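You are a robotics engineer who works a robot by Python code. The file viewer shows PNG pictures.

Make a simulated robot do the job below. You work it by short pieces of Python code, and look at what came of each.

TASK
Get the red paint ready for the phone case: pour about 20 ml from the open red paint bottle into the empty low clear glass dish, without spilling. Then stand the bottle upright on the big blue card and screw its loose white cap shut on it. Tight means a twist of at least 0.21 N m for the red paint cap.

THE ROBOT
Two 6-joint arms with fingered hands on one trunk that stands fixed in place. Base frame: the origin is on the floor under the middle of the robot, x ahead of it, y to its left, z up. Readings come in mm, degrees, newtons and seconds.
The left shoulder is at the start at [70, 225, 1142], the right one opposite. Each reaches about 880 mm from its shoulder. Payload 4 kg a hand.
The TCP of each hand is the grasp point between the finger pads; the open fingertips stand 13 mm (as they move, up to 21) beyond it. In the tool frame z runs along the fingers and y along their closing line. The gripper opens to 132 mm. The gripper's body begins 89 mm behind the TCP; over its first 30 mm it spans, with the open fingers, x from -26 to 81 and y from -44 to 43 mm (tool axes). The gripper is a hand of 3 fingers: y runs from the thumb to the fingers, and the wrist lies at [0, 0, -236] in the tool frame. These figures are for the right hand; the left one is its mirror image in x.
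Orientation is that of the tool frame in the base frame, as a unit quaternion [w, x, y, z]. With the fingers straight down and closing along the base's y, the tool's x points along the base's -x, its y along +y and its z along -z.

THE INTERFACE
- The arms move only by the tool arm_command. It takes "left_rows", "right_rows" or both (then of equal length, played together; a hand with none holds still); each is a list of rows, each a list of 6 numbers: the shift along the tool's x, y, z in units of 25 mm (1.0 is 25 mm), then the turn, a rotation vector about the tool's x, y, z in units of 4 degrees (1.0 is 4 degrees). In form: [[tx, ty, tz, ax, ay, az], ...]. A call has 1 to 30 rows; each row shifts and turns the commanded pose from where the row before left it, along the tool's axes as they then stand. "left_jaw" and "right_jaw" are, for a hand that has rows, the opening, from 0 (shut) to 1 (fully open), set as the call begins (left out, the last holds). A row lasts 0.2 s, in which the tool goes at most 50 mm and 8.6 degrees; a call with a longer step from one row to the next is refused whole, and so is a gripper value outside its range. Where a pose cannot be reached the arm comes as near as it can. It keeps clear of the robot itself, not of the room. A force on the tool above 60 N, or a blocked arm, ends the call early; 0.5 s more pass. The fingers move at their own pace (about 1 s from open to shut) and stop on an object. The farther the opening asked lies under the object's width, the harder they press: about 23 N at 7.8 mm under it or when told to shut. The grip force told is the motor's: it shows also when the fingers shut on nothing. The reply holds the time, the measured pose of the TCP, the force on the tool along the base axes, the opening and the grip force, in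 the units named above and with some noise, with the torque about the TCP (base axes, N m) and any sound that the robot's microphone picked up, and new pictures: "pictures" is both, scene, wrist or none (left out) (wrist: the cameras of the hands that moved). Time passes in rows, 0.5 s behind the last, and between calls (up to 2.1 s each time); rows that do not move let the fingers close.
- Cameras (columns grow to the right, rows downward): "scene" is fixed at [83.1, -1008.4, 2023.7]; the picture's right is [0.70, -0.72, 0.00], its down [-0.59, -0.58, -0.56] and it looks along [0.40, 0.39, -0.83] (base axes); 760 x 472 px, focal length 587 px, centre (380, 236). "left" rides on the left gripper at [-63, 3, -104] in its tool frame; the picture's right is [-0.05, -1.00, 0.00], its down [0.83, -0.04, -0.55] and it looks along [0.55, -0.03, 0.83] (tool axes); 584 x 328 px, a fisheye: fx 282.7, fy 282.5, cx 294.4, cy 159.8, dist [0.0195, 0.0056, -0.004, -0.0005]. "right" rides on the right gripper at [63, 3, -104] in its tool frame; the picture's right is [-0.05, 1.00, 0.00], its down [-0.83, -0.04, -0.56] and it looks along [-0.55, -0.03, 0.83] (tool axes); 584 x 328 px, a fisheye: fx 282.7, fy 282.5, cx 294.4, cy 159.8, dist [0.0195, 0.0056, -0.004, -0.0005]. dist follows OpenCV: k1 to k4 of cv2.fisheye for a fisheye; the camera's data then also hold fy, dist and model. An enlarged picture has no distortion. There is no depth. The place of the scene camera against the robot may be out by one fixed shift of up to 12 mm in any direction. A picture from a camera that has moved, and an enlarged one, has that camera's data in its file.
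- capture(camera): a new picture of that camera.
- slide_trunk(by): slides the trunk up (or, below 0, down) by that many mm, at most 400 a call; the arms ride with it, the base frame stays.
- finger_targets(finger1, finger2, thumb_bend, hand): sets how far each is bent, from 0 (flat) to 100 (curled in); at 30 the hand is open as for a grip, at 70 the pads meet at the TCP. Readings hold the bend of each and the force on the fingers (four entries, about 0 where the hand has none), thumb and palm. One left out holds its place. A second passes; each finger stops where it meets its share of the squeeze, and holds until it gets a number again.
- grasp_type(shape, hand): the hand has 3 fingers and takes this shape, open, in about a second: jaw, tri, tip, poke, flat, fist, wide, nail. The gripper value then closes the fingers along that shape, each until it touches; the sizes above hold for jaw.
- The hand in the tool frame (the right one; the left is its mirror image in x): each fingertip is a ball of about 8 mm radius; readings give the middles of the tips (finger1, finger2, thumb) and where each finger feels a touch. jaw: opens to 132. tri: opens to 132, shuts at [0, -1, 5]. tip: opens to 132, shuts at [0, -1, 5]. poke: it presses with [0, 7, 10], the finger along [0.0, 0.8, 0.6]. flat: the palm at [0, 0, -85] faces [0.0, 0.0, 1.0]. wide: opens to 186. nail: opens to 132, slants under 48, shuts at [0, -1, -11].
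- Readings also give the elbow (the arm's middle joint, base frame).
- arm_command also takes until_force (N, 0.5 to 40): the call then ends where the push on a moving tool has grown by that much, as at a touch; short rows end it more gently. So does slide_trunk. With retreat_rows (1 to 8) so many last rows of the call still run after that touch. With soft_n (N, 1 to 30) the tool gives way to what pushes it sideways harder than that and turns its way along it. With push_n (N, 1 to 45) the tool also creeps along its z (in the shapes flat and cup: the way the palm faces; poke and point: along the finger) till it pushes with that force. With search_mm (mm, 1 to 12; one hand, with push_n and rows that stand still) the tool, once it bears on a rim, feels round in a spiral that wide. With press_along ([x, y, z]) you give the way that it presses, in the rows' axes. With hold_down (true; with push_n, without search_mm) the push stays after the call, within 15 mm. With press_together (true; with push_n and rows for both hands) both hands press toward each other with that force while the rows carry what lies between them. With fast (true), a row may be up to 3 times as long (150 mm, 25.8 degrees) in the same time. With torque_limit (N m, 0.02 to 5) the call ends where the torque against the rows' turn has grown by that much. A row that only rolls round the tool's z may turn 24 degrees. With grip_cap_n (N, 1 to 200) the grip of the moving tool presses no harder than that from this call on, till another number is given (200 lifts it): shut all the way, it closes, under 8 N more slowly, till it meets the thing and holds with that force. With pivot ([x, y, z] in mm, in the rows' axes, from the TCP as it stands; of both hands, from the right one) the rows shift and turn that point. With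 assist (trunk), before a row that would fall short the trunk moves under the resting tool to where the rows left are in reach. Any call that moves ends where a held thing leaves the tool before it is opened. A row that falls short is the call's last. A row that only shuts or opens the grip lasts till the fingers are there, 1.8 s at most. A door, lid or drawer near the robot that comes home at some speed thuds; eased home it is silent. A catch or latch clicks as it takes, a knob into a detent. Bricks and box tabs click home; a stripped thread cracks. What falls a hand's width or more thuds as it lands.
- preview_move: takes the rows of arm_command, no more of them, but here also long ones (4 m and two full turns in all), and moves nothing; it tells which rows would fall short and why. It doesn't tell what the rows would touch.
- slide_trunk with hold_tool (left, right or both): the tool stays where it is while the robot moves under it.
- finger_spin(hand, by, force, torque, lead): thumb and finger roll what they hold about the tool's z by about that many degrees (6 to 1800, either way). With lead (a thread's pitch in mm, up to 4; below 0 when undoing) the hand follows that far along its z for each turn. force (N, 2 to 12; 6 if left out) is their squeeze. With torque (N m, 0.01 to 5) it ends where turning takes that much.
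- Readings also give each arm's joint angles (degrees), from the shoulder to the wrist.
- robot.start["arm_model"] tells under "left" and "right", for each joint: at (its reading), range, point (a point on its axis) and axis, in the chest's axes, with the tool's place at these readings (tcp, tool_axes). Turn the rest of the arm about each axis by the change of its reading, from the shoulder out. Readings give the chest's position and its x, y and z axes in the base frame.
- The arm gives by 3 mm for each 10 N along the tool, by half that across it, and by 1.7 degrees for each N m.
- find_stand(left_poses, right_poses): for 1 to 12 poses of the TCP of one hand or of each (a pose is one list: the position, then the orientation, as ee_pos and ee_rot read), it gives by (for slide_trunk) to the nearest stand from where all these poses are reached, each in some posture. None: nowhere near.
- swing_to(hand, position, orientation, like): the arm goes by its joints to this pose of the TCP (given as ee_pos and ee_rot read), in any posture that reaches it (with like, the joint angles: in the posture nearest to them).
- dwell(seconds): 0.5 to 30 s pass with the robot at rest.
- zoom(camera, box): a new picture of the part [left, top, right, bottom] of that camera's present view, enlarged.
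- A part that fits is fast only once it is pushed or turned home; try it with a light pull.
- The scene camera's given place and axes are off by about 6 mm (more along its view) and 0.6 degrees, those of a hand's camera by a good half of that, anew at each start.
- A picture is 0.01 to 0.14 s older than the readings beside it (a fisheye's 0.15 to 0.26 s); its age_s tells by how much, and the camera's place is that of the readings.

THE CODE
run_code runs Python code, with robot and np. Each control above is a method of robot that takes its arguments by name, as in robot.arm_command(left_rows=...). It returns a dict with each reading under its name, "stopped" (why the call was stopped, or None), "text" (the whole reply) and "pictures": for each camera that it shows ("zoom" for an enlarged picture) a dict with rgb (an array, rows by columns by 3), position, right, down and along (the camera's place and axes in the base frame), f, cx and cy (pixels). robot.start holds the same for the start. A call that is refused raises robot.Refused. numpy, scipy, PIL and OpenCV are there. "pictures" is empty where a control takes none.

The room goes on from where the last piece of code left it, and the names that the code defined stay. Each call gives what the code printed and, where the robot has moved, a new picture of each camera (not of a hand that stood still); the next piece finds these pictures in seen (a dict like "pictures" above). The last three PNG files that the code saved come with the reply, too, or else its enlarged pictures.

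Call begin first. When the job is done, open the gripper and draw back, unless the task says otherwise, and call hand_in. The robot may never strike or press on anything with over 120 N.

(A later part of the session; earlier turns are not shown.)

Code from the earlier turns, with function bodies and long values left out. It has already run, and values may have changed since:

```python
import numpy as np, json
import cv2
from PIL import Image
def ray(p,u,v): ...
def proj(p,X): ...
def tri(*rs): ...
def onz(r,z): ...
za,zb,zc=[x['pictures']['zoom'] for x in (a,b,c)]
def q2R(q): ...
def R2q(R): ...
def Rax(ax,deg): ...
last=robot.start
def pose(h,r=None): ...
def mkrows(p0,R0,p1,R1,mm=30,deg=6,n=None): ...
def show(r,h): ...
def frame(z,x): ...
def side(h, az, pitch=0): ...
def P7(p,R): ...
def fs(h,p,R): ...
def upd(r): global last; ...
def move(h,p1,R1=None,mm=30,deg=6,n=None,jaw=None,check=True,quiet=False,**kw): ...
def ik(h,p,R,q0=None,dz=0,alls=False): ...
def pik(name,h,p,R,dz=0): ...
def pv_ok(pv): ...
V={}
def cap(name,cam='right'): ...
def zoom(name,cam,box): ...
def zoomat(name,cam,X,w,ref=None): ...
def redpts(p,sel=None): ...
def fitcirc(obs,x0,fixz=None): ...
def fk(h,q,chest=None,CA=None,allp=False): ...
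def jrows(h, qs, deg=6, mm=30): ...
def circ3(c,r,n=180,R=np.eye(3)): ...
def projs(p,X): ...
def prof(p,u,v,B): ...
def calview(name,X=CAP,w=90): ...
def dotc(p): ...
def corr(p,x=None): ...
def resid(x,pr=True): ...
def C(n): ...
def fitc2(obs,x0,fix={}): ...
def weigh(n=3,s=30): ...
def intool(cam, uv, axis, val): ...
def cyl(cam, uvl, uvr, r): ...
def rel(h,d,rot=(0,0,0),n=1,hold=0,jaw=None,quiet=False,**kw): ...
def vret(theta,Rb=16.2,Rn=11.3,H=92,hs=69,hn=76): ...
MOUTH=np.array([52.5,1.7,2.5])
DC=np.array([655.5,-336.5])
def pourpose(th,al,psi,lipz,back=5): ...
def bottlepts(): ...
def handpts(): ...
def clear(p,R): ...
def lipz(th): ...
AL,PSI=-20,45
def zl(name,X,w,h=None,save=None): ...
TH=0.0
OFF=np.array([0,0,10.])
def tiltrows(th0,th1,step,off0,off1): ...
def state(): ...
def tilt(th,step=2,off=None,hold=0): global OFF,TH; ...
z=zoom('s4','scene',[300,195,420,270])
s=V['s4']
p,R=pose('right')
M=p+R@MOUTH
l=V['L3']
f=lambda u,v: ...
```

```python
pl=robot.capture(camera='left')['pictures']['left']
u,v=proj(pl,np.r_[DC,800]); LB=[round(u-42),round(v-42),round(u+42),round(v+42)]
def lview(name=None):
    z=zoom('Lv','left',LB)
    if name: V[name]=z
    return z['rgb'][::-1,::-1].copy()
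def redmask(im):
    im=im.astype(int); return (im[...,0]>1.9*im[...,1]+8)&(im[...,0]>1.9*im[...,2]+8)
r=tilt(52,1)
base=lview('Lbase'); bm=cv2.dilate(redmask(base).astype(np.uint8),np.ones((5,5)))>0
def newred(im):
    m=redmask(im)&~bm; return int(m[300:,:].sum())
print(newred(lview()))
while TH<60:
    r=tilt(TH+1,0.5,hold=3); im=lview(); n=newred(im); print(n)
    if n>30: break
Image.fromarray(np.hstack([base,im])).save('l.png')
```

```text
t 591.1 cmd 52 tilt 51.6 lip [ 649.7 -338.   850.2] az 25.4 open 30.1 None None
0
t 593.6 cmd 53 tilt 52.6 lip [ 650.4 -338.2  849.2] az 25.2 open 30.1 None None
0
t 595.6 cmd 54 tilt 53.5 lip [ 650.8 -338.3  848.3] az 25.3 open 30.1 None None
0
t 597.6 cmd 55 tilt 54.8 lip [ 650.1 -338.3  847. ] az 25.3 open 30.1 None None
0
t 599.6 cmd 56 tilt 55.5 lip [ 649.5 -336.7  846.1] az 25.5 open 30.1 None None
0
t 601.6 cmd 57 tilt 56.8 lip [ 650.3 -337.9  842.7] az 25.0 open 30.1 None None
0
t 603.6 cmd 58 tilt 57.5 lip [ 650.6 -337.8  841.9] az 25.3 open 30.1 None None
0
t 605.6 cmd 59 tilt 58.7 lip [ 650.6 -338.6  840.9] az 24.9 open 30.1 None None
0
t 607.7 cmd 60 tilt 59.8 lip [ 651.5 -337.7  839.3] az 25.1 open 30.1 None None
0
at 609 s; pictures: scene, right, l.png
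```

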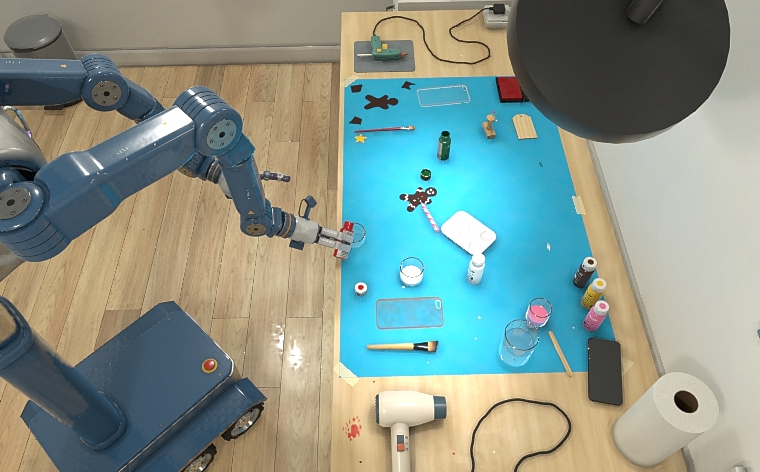

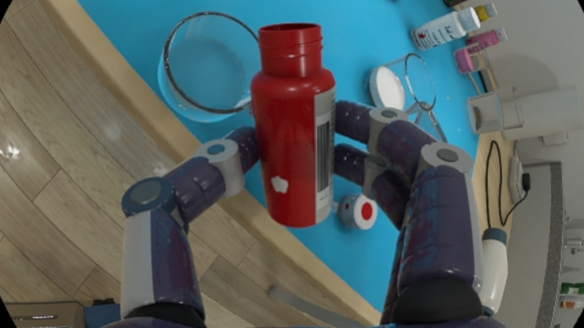

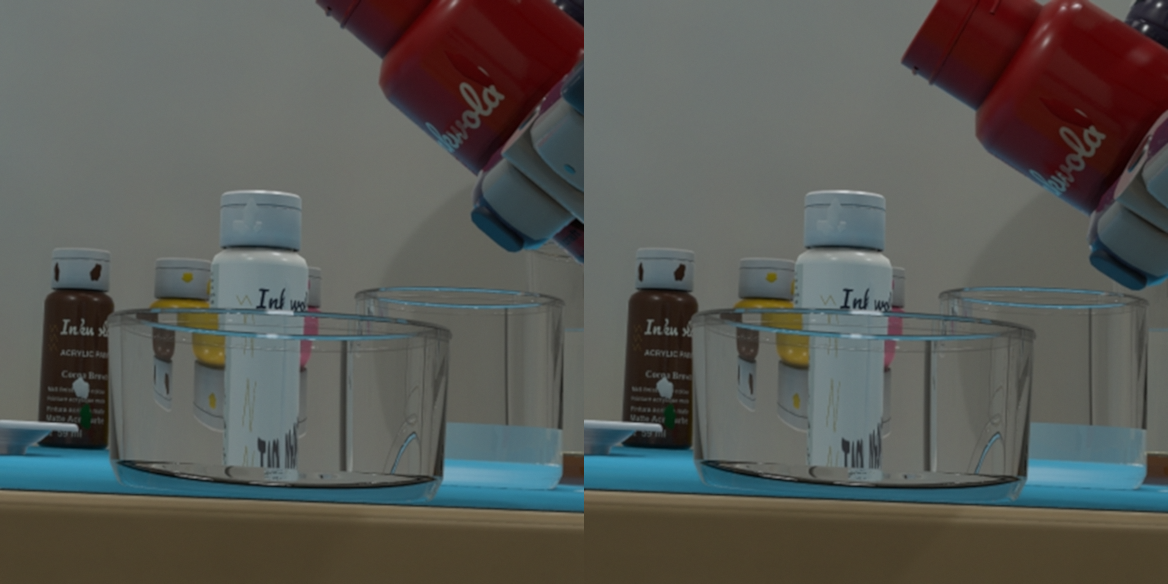

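```python
def newred(im):
    m=redmask(im)&~bm; return int(m[300:,100:440].sum())
while TH<74:
    r=tilt(TH+1,0.5,hold=3); im=lview(); n=newred(im); print(n)
    if n>30: break
upd(robot.dwell(seconds=2)); im2=lview(); print(newred(im2))
Image.fromarray(np.hstack([im,im2])).save('l.png')
```

```text
t 610.7 cmd 61 tilt 60.7 lip [ 649.8 -338.3  839.1] az 25.1 open 30.1 None None
0
t 611.9 cmd 62 tilt 61.5 lip [ 649.5 -339.1  836.4] az 24.8 open 30.1 None None
0
t 613.0 cmd 63 tilt 62.8 lip [ 650.1 -337.9  835.8] az 24.9 open 30.1 None None
0
t 614.2 cmd 64 tilt 63.8 lip [ 650.9 -340.1  834.8] az 25.1 open 30.1 None None
0
t 615.3 cmd 65 tilt 64.5 lip [ 649.6 -338.1  832.9] az 25.3 open 30.1 None None
0
t 616.4 cmd 66 tilt 65.7 lip [ 650.7 -339.3  829.8] az 25.0 open 30.1 None None
0
t 618.4 cmd 67 tilt 66.5 lip [ 649.9 -337.1  830. ] az 25.0 open 30.1 None None
0
t 620.4 cmd 68 tilt 67.5 lip [ 649.8 -337.4  829.3] az 24.7 open 30.1 None None
0
t 622.4 cmd 69 tilt 68.6 lip [ 649.8 -338.7  828.9] az 25.0 open 30.1 None None
0
t 624.4 cmd 70 tilt 69.6 lip [ 650.  -338.3  828. ] az 25.1 open 30.1 None None
0
t 626.4 cmd 71 tilt 70.7 lip [ 650.2 -338.6  826.9] az 24.6 open 30.1 None None
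0
t 628.4 cmd 72 tilt 71.5 lip [ 650.2 -339.1  825.5] az 25.0 open 30.1 None None
0
t 630.6 cmd 73 tilt 72.5 lip [ 650.2 -339.4  824.4] az 25.0 open 30.1 None None
0
t 632.6 cmd 74 tilt 73.5 lip [ 649.3 -338.6  822.6] az 25.1 open 30.1 None None
162
924
at 636 s; pictures: scene, right, l.png
```

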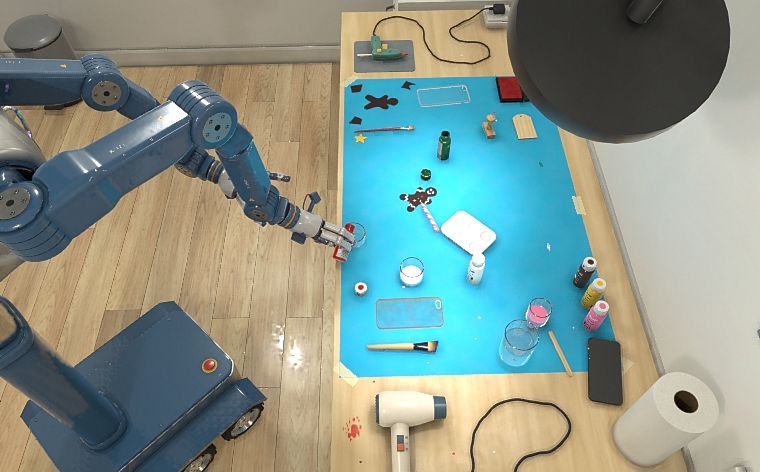

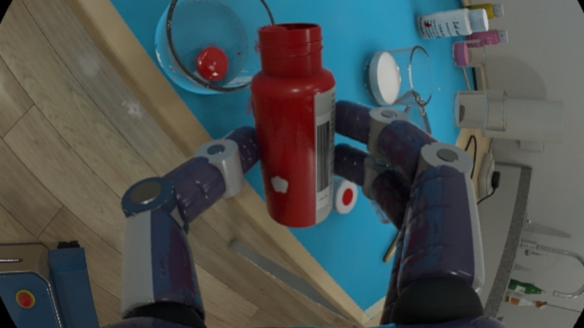

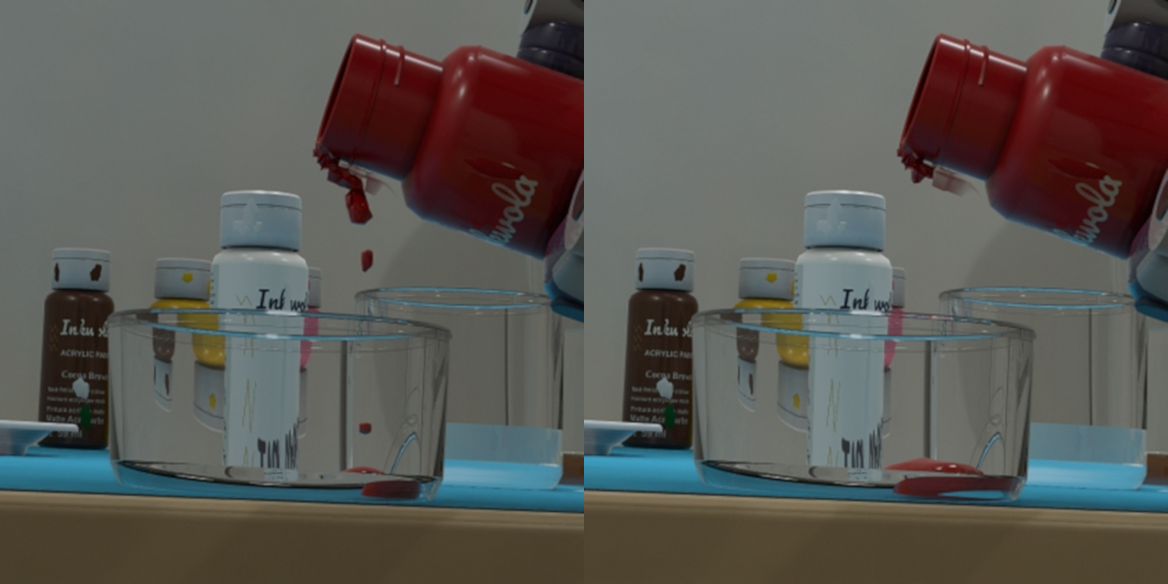

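```python
pp=corr(seen['right']); print('puddle',onz(ray(pp,211,64),762)[:2]-DC)
U=np.array([np.cos(np.radians(25)),np.sin(np.radians(25)),0])
rows=tiltrows(TH,TH,1,OFF,OFF+11*U); rows=[(np.array(rows[0])/6).tolist()]*6; OFF=OFF+11*U
upd(robot.arm_command(right_rows=rows+[[0]*6]*3)); state()
im=lview(); upd(robot.dwell(seconds=3)); im2=lview()
Image.fromarray(np.hstack([im,im2])).save('l.png')
z=zoom('rz','right',[140,0,340,130]); Image.fromarray(z['rgb']).save('r.png')
```

```text
puddle [-11.838  -5.517]
t 641.2 cmd 74 tilt 73.5 lip [ 659.8 -333.3  822.9] az 25.1 open 30.1 None None
at 647 s; pictures: scene, right, l.png, r.png
```

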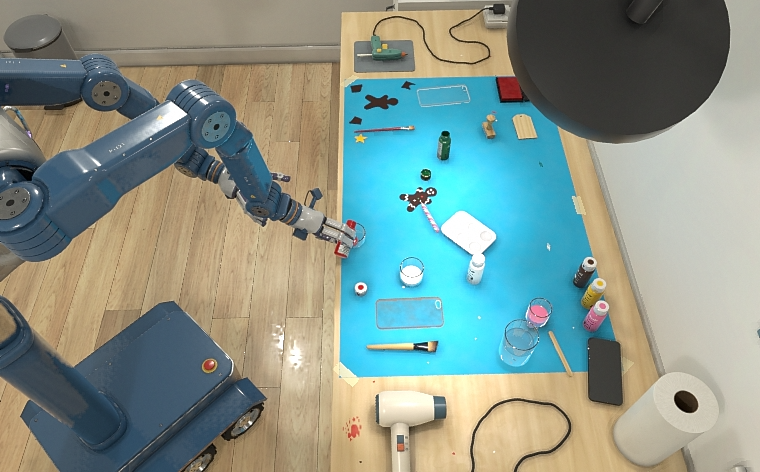

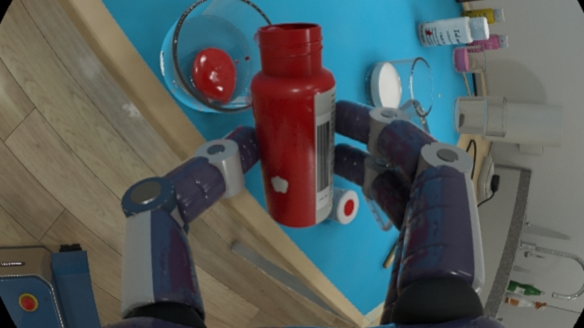

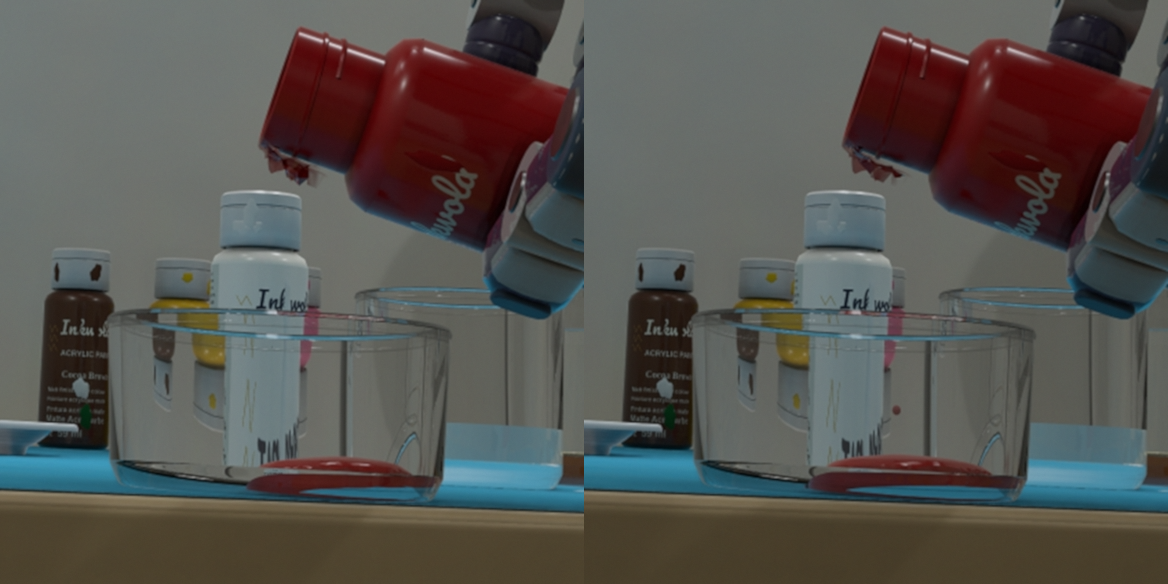

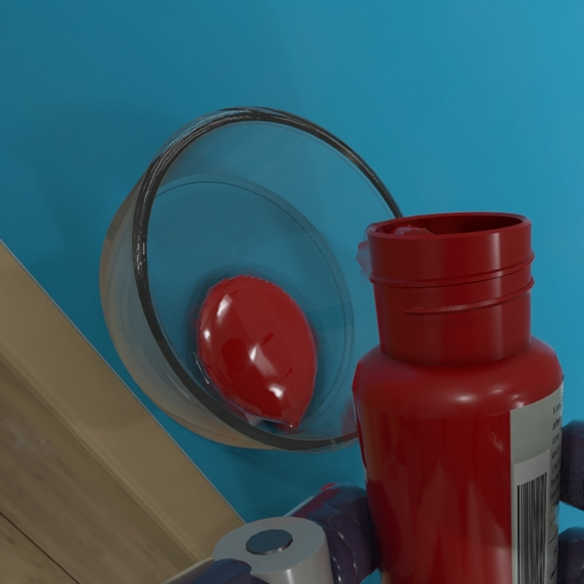

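```python
r=tilt(78,0.5); ims=[lview()]
for s_ in (2,4):
    upd(robot.dwell(seconds=s_)); ims.append(lview())
F=weigh(1,15); ims.append(lview())
Image.fromarray(np.vstack([np.hstack(ims[:2]),np.hstack(ims[2:])])).save('l.png')
z=zoom('rz','right',[140,0,340,130]); Image.fromarray(z['rgb']).save('r.png')
```

```text
t 652.4 cmd 78 tilt 77.6 lip [ 661.5 -334.9  819.5] az 24.7 open 30.1 None None
Fz [-0.62] mean [-0.02 -0.03 -0.62]
at 679 s; pictures: scene, right, l.png, r.png
```

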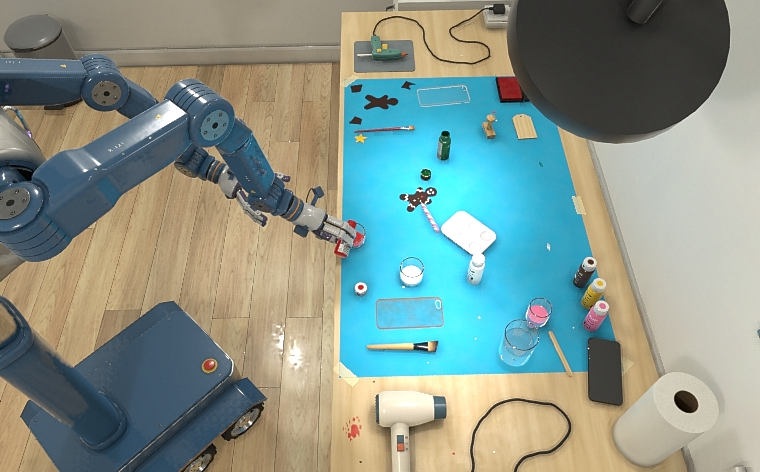

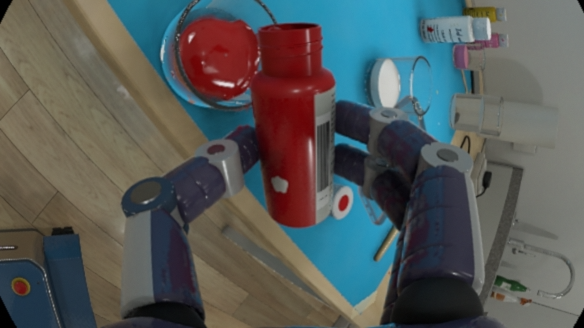

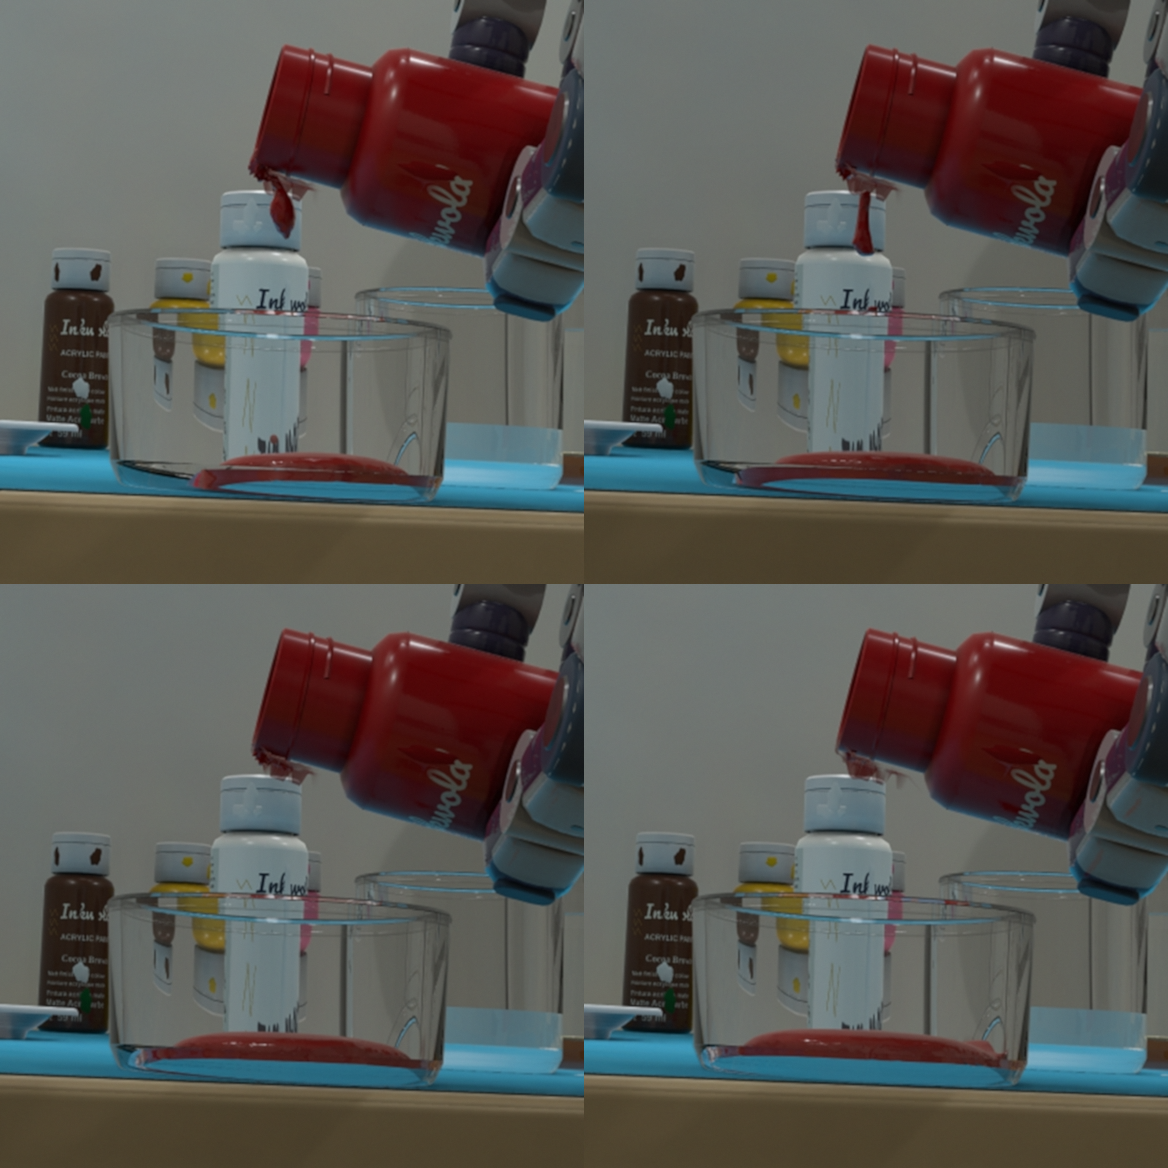

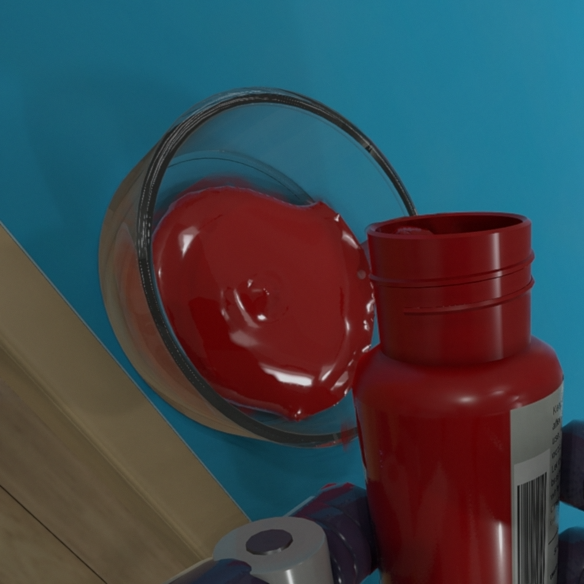

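```python
r=tilt(81,0.5); ims=[lview()]
upd(robot.dwell(seconds=8)); ims.append(lview())
F=weigh(1,30); ims.append(lview())
F=weigh(1,30); ims.append(lview('L81'))
Image.fromarray(np.vstack([np.hstack(ims[:2]),np.hstack(ims[2:])])).save('l.png')
z=zoom('rz','right',[140,0,340,130]); Image.fromarray(z['rgb']).save('r.png')
```

```text
t 683.2 cmd 81 tilt 80.5 lip [ 659.8 -334.4  816. ] az 24.9 open 30.1 None None
Fz [-0.55] mean [-0.01 -0.04 -0.55]
Fz [-0.55] mean [-0.02  0.04 -0.55]
at 753 s; pictures: scene, l.png, r.png
```

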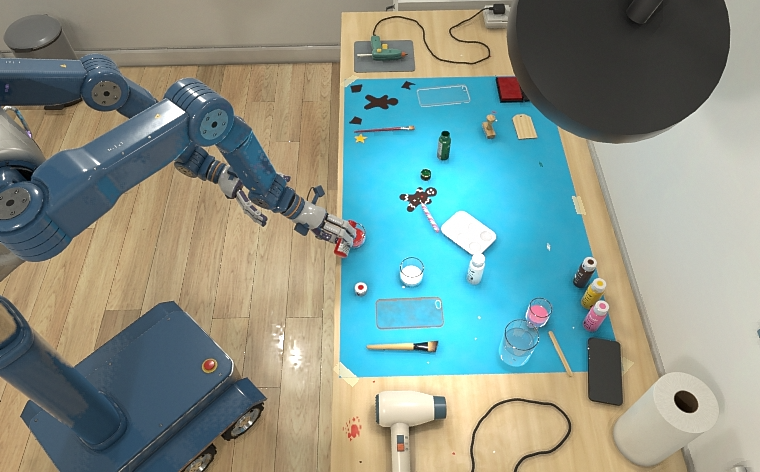

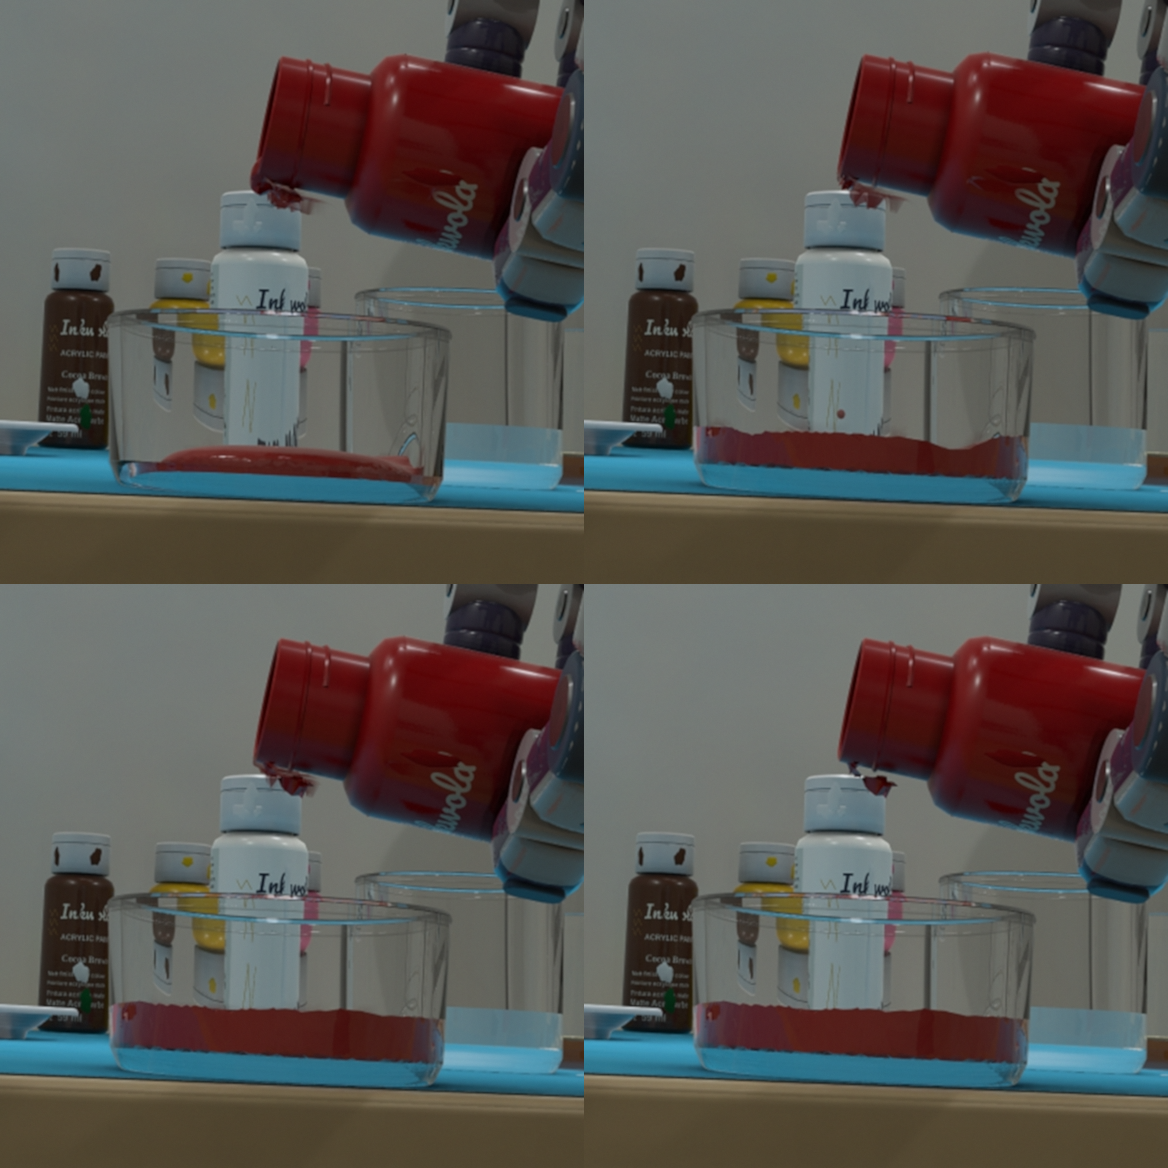

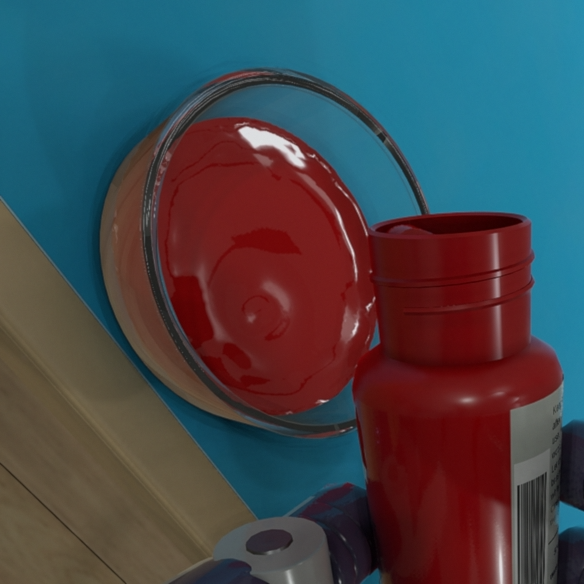

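```python
W2=weigh(6)
pl=robot.capture(camera='left')['pictures']['left']
u,v=proj(pl,np.r_[DC,772]); LB2=[round(u-30),round(v-30),round(u+30),round(v+30)]
z=zoom('Lb81','left',LB2); im=z['rgb'][::-1,::-1].copy()
Image.fromarray(im).resize((1168,1168),Image.LANCZOS).save('l.png'); print(z['f'],np.linalg.norm(z['position'][:2]-DC),z['position'],z['right'])
def band(im,cols):
    im=im.astype(int); m=(im[...,0]>1.45*im[...,1])&(im[...,0]>1.3*im[...,2])&(im[...,0]>50)
    out=[]
    for c in cols:
        ys=np.where(m[300:,c-3:c+4].mean(1)>.5)[0]+300
        runs=np.split(ys,np.where(np.diff(ys)>2)[0]+1); rr=max(runs,key=len)
        out.append((c,int(rr[0]),int(rr[-1]),len(rr)))
    return out
print(band(im,range(140,460,30)))
```

```text
Fz [-0.59 -0.6  -0.54 -0.61 -0.57 -0.59] mean [ 0.002 -0.012 -0.583]
2178.6 353.6879132794899 [532.2  -5.  770.8] [ 0.898  0.437 -0.054]
[(140, 300, 318, 19), (170, 300, 321, 22), (200, 300, 323, 24), (230, 300, 325, 26), (260, 300, 327, 28), (290, 300, 330, 31), (320, 300, 331, 32), (350, 300, 332, 33), (380, 300, 334, 35), (410, 300, 333, 34), (440, 300, 335, 36)]
at 933 s; pictures: scene, l.png
```

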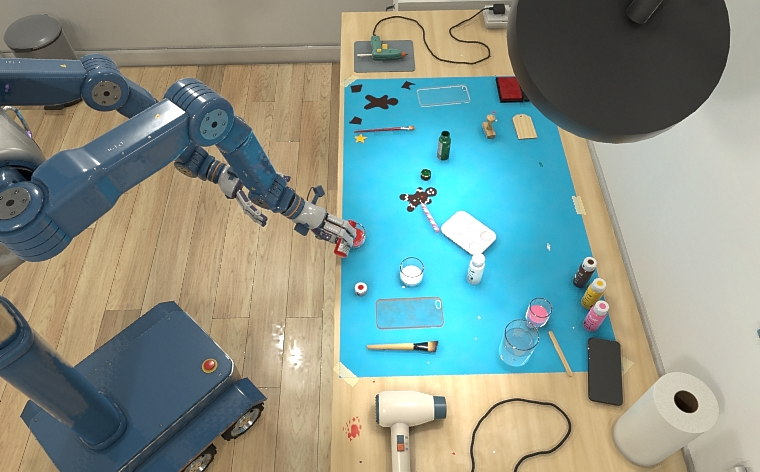

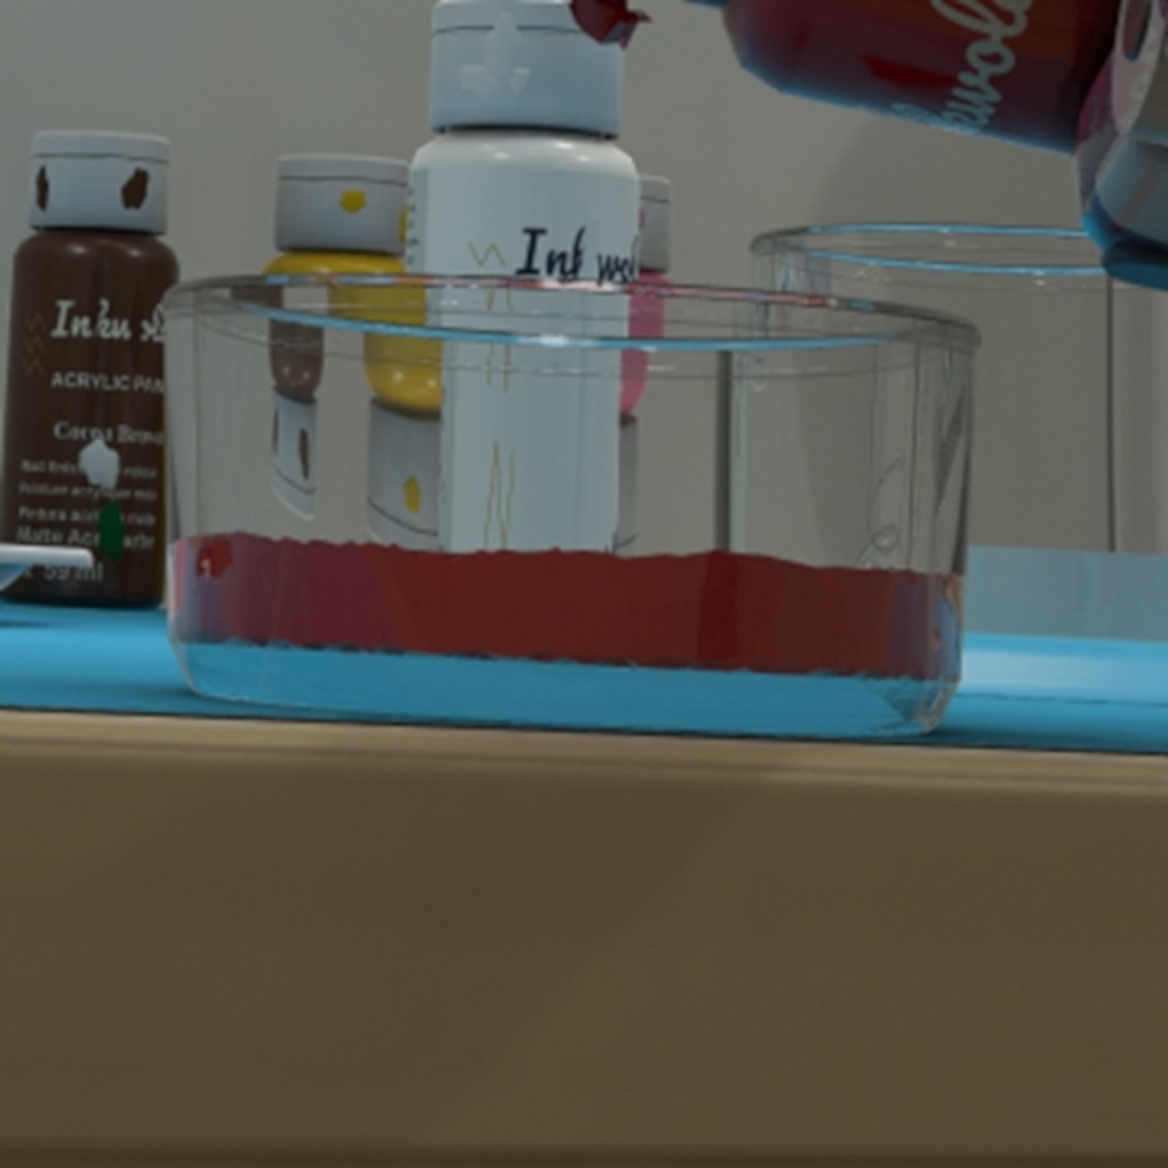

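```python
def band(im,cols=range(140,460,20)):
    im=im.astype(int); m=(im[...,0]>1.45*im[...,1])&(im[...,0]>1.15*im[...,2])&(im[...,0]>50)
    out=[]
    for c in cols:
        ys=np.where(m[225:360,c-3:c+4].mean(1)>.5)[0]+225
        runs=np.split(ys,np.where(np.diff(ys)>2)[0]+1); rr=max(runs,key=len)
        out.append((int(rr[0]),int(rr[-1])))
    out=np.array(out); return out.mean(0).round(1), round((out[:,1]-out[:,0]+1).mean()/6.95,2)
def lb(name='Lb'):
    z=zoom(name,'left',LB2); im=z['rgb'][::-1,::-1].copy(); print('band',band(im)); return im
im0=lb()
r=tilt(83,0.5)
for s_ in (8,15,30):
    upd(robot.dwell(seconds=s_)); im=lb()
W3=weigh(6); im=lb('Lb83')
Image.fromarray(np.hstack([im0,im])).save('l.png')
z=zoom('rz83','right',[140,0,340,130]); Image.fromarray(z['rgb']).save('r.png')
```

```text
band (array([276.8, 328.2]), np.float64(7.55))
t 934.1 cmd 83 tilt 82.8 lip [ 659.4 -333.2  816.7] az 24.9 open 30.1 None None
band (array([276.8, 328.1]), np.float64(7.54))
band (array([276.8, 328. ]), np.float64(7.51))
band (array([276.8, 328.4]), np.float64(7.56))
Fz [-0.63 -0.53 -0.57 -0.56 -0.55 -0.55] mean [ 0.003  0.002 -0.565]
band (array([276.8, 328.1]), np.float64(7.52))
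at 1167 s; pictures: scene, l.png, r.png
```

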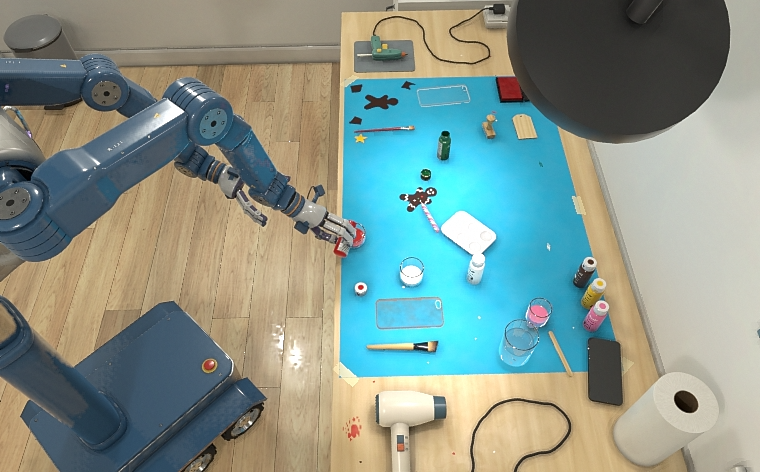

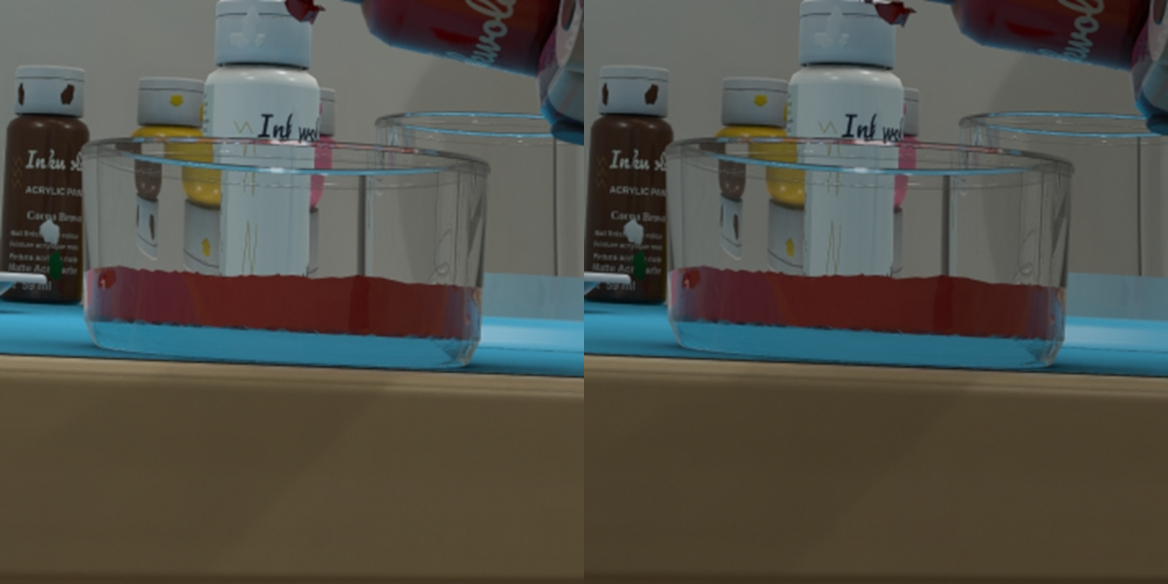

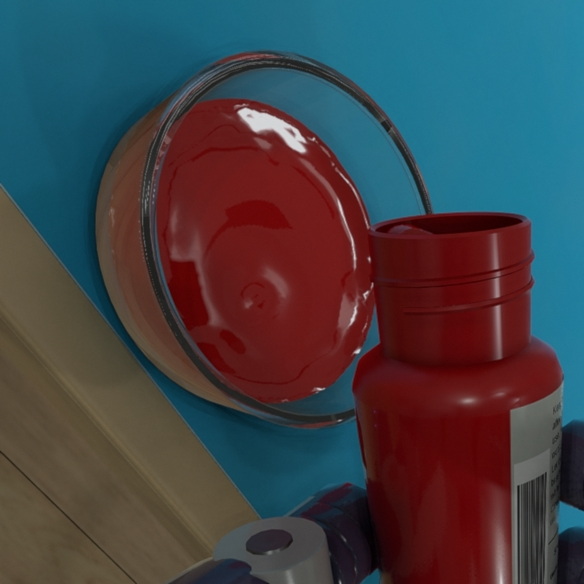

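```python
def shift(d,n=2,hold=0):
    global OFF
    d=np.array(d,float); rows=tiltrows(TH,TH,1,OFF,OFF+d); OFF=OFF+d
    upd(robot.arm_command(right_rows=[(np.array(rows[0])/n).tolist()]*n+[[0]*6]*hold)); state()
shift([0,0,4],1); shift([0,0,-4],1)
ims=[lview()]; lb()
upd(robot.dwell(seconds=3)); ims.append(lview()); lb()
Image.fromarray(np.hstack(ims)).save('l.png')
```

```text
t 1167.6 cmd 83 tilt 82.8 lip [ 660.7 -332.7  821.6] az 24.9 open 30.1 None None
t 1168.4 cmd 83 tilt 82.8 lip [ 659.4 -333.7  817.3] az 24.8 open 30.1 None None
band (array([274.5, 327.7]), np.float64(7.8))
band (array([270.7, 328.2]), np.float64(8.42))
at 1174 s; pictures: scene, l.png
```

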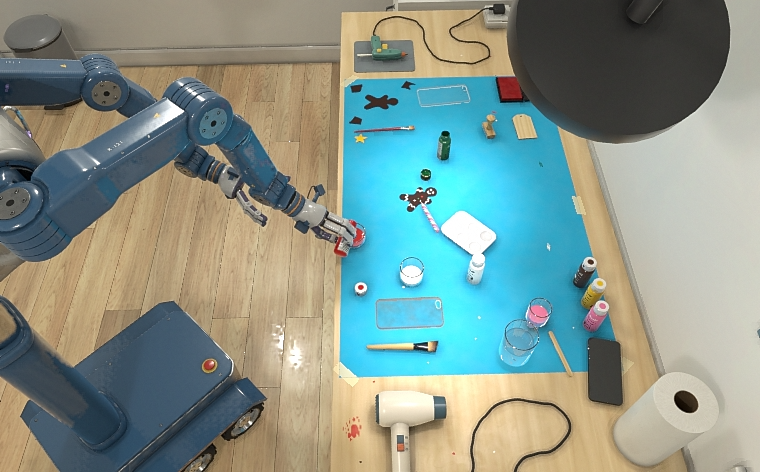

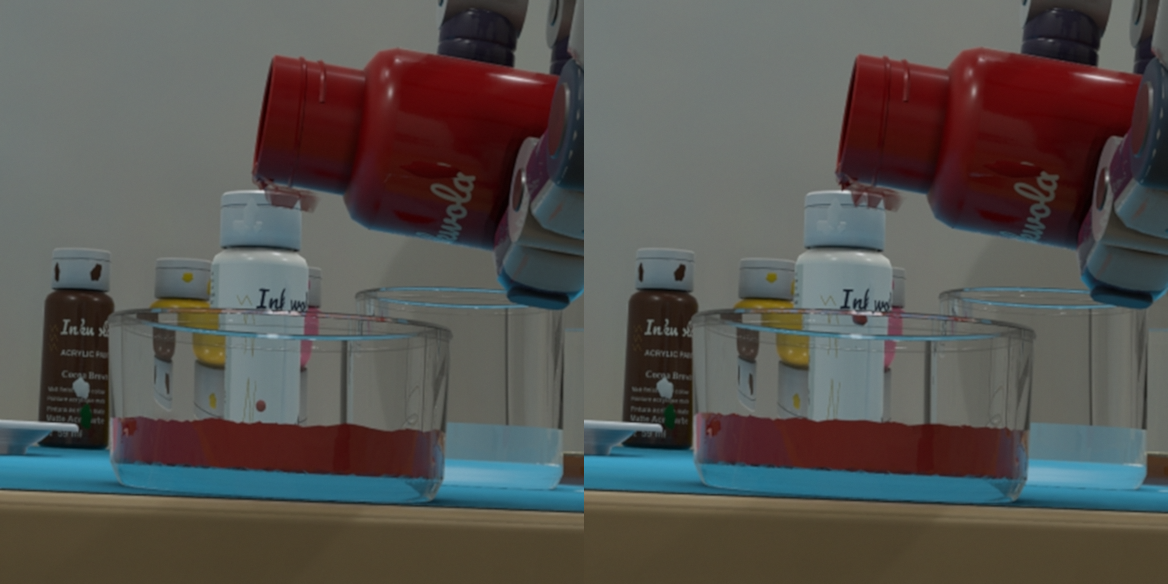

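```python
for s_ in (3,5,10,20):
    upd(robot.dwell(seconds=s_)); im=lb()
    if band(im)[1]>9.6: break
else:
    W4=weigh(8); im=lb('Lb83')
Image.fromarray(np.hstack([lview(),im])).save('l.png')
z=zoom('rz83','right',[140,0,340,130]); Image.fromarray(z['rgb']).save('r.png')
```

```text
band (array([268.1, 328.4]), np.float64(8.81))
band (array([267.2, 328. ]), np.float64(8.88))
band (array([267.2, 328.2]), np.float64(8.92))
band (array([267.6, 328.4]), np.float64(8.89))
Fz [-0.53 -0.53 -0.54 -0.51 -0.5  -0.5  -0.5  -0.5 ] mean [ 0.    -0.014 -0.514]
band (array([267.4, 328. ]), np.float64(8.87))
at 1455 s; pictures: scene, l.png, r.png
```

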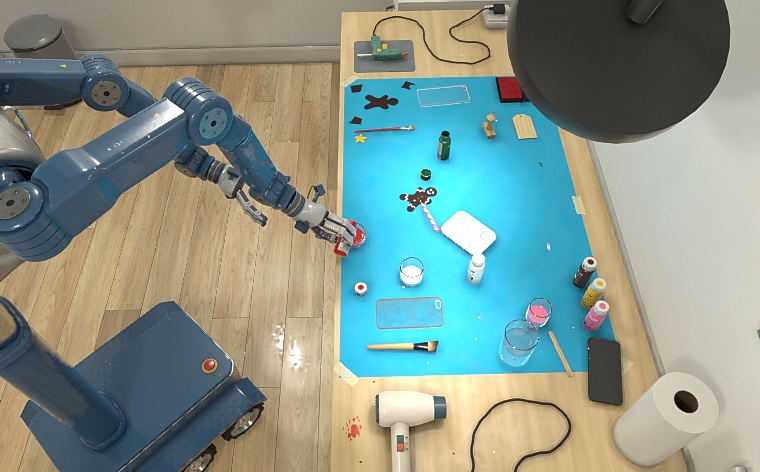

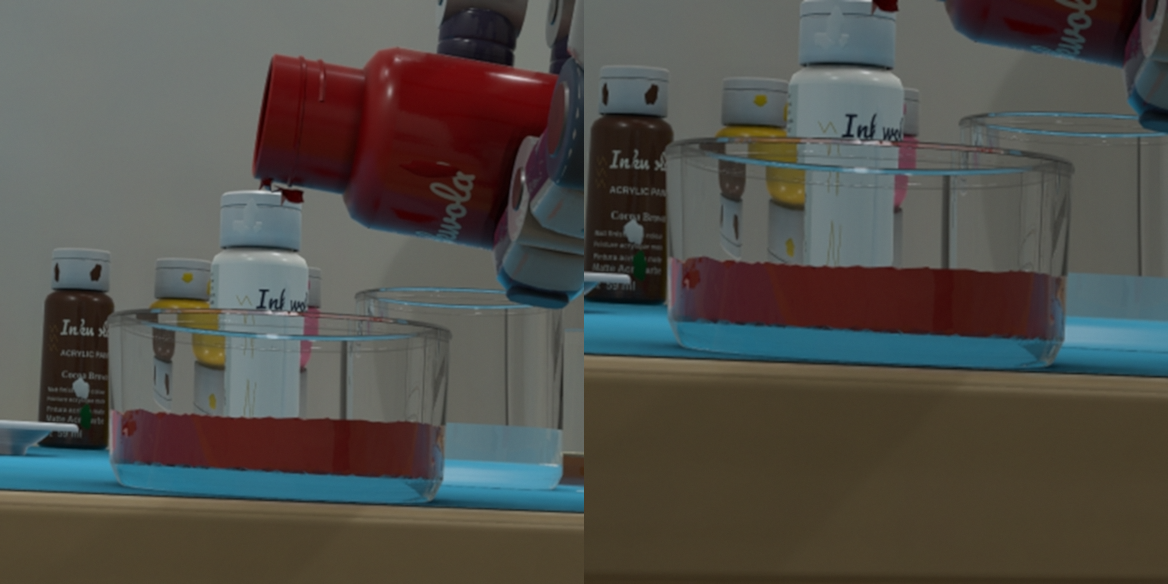

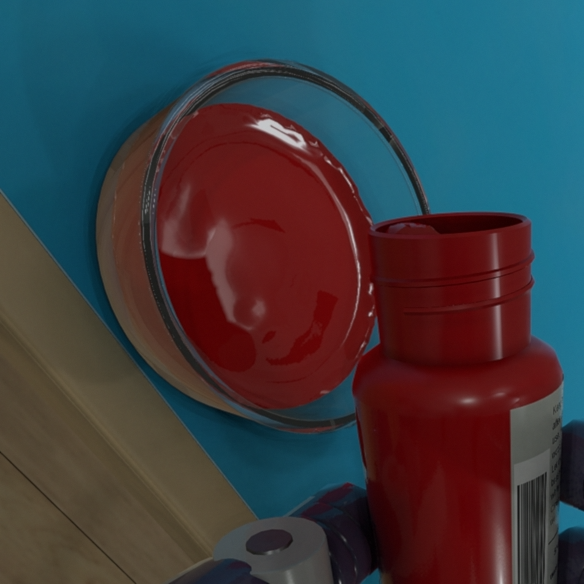

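```python
r=tilt(83.6,0.6)
shift([0,0,4],1); shift([0,0,-4],1)
for s_ in (3,5,10):
    upd(robot.dwell(seconds=s_)); im=lb()
    if band(im)[1]>9.5: break
Image.fromarray(np.hstack([lview(),im])).save('l.png')
```

```text
t 1455.1 cmd 83.6 tilt 83.3 lip [ 661.2 -334.8  816.7] az 24.8 open 30.1 None None
t 1455.7 cmd 83.6 tilt 83.3 lip [ 659.7 -334.6  820.4] az 24.8 open 30.1 None None
t 1456.2 cmd 83.6 tilt 83.3 lip [ 659.2 -335.1  816.7] az 24.8 open 30.1 None None
band (array([267.4, 328.4]), np.float64(8.91))
band (array([267.2, 328. ]), np.float64(8.89))
band (array([267.4, 328.2]), np.float64(8.9))
at 1474 s; pictures: scene, l.png
```

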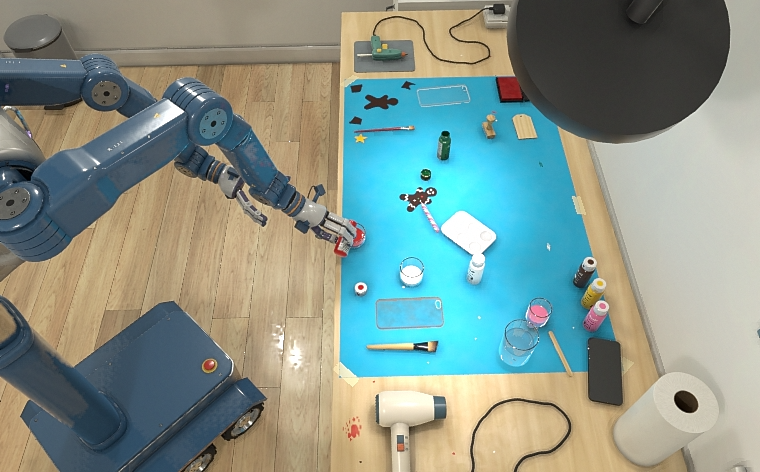

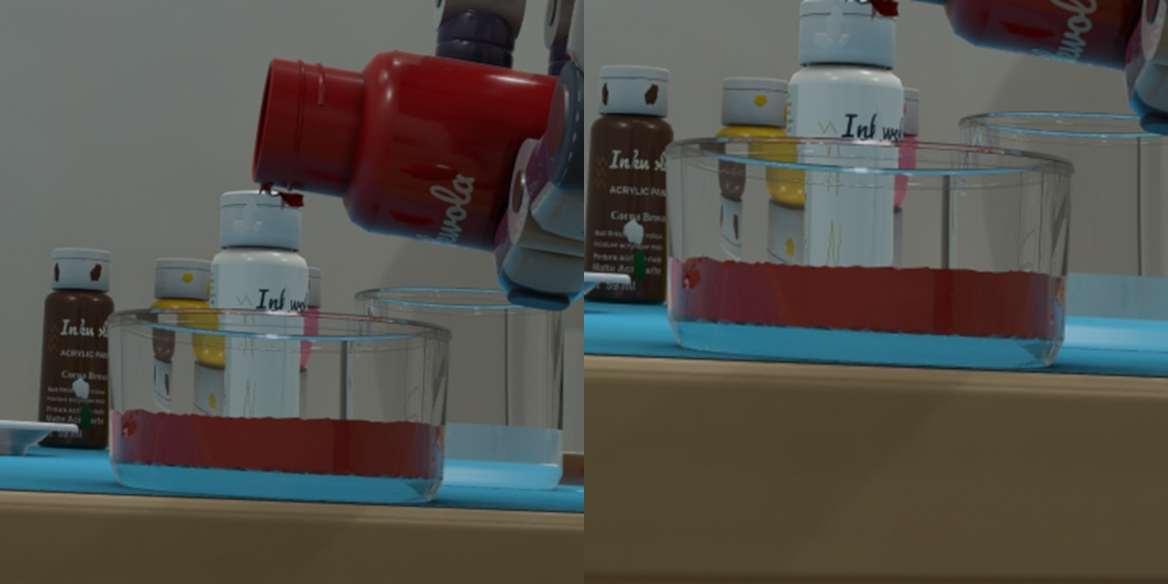

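```python
rows=tiltrows(83.6,85.6,2,OFF,OFF)+[[0]*6]*2+tiltrows(85.6,83.6,2,OFF,OFF)
upd(robot.arm_command(right_rows=rows)); state()
ims=[lview()]
for s_ in (2,4,10):
    upd(robot.dwell(seconds=s_)); im=lb()
    if band(im)[1]>9.5: break
Image.fromarray(np.hstack([ims[0],lview()])).save('l.png')
```

```text
t 1475.4 cmd 83.6 tilt 83.4 lip [ 658.7 -334.9  816.2] az 24.9 open 30.1 None None
band (array([267.6, 328.4]), np.float64(8.89))
band (array([267.4, 328.2]), np.float64(8.89))
band (array([267.3, 328.2]), np.float64(8.91))
at 1491 s; pictures: scene, l.png
```

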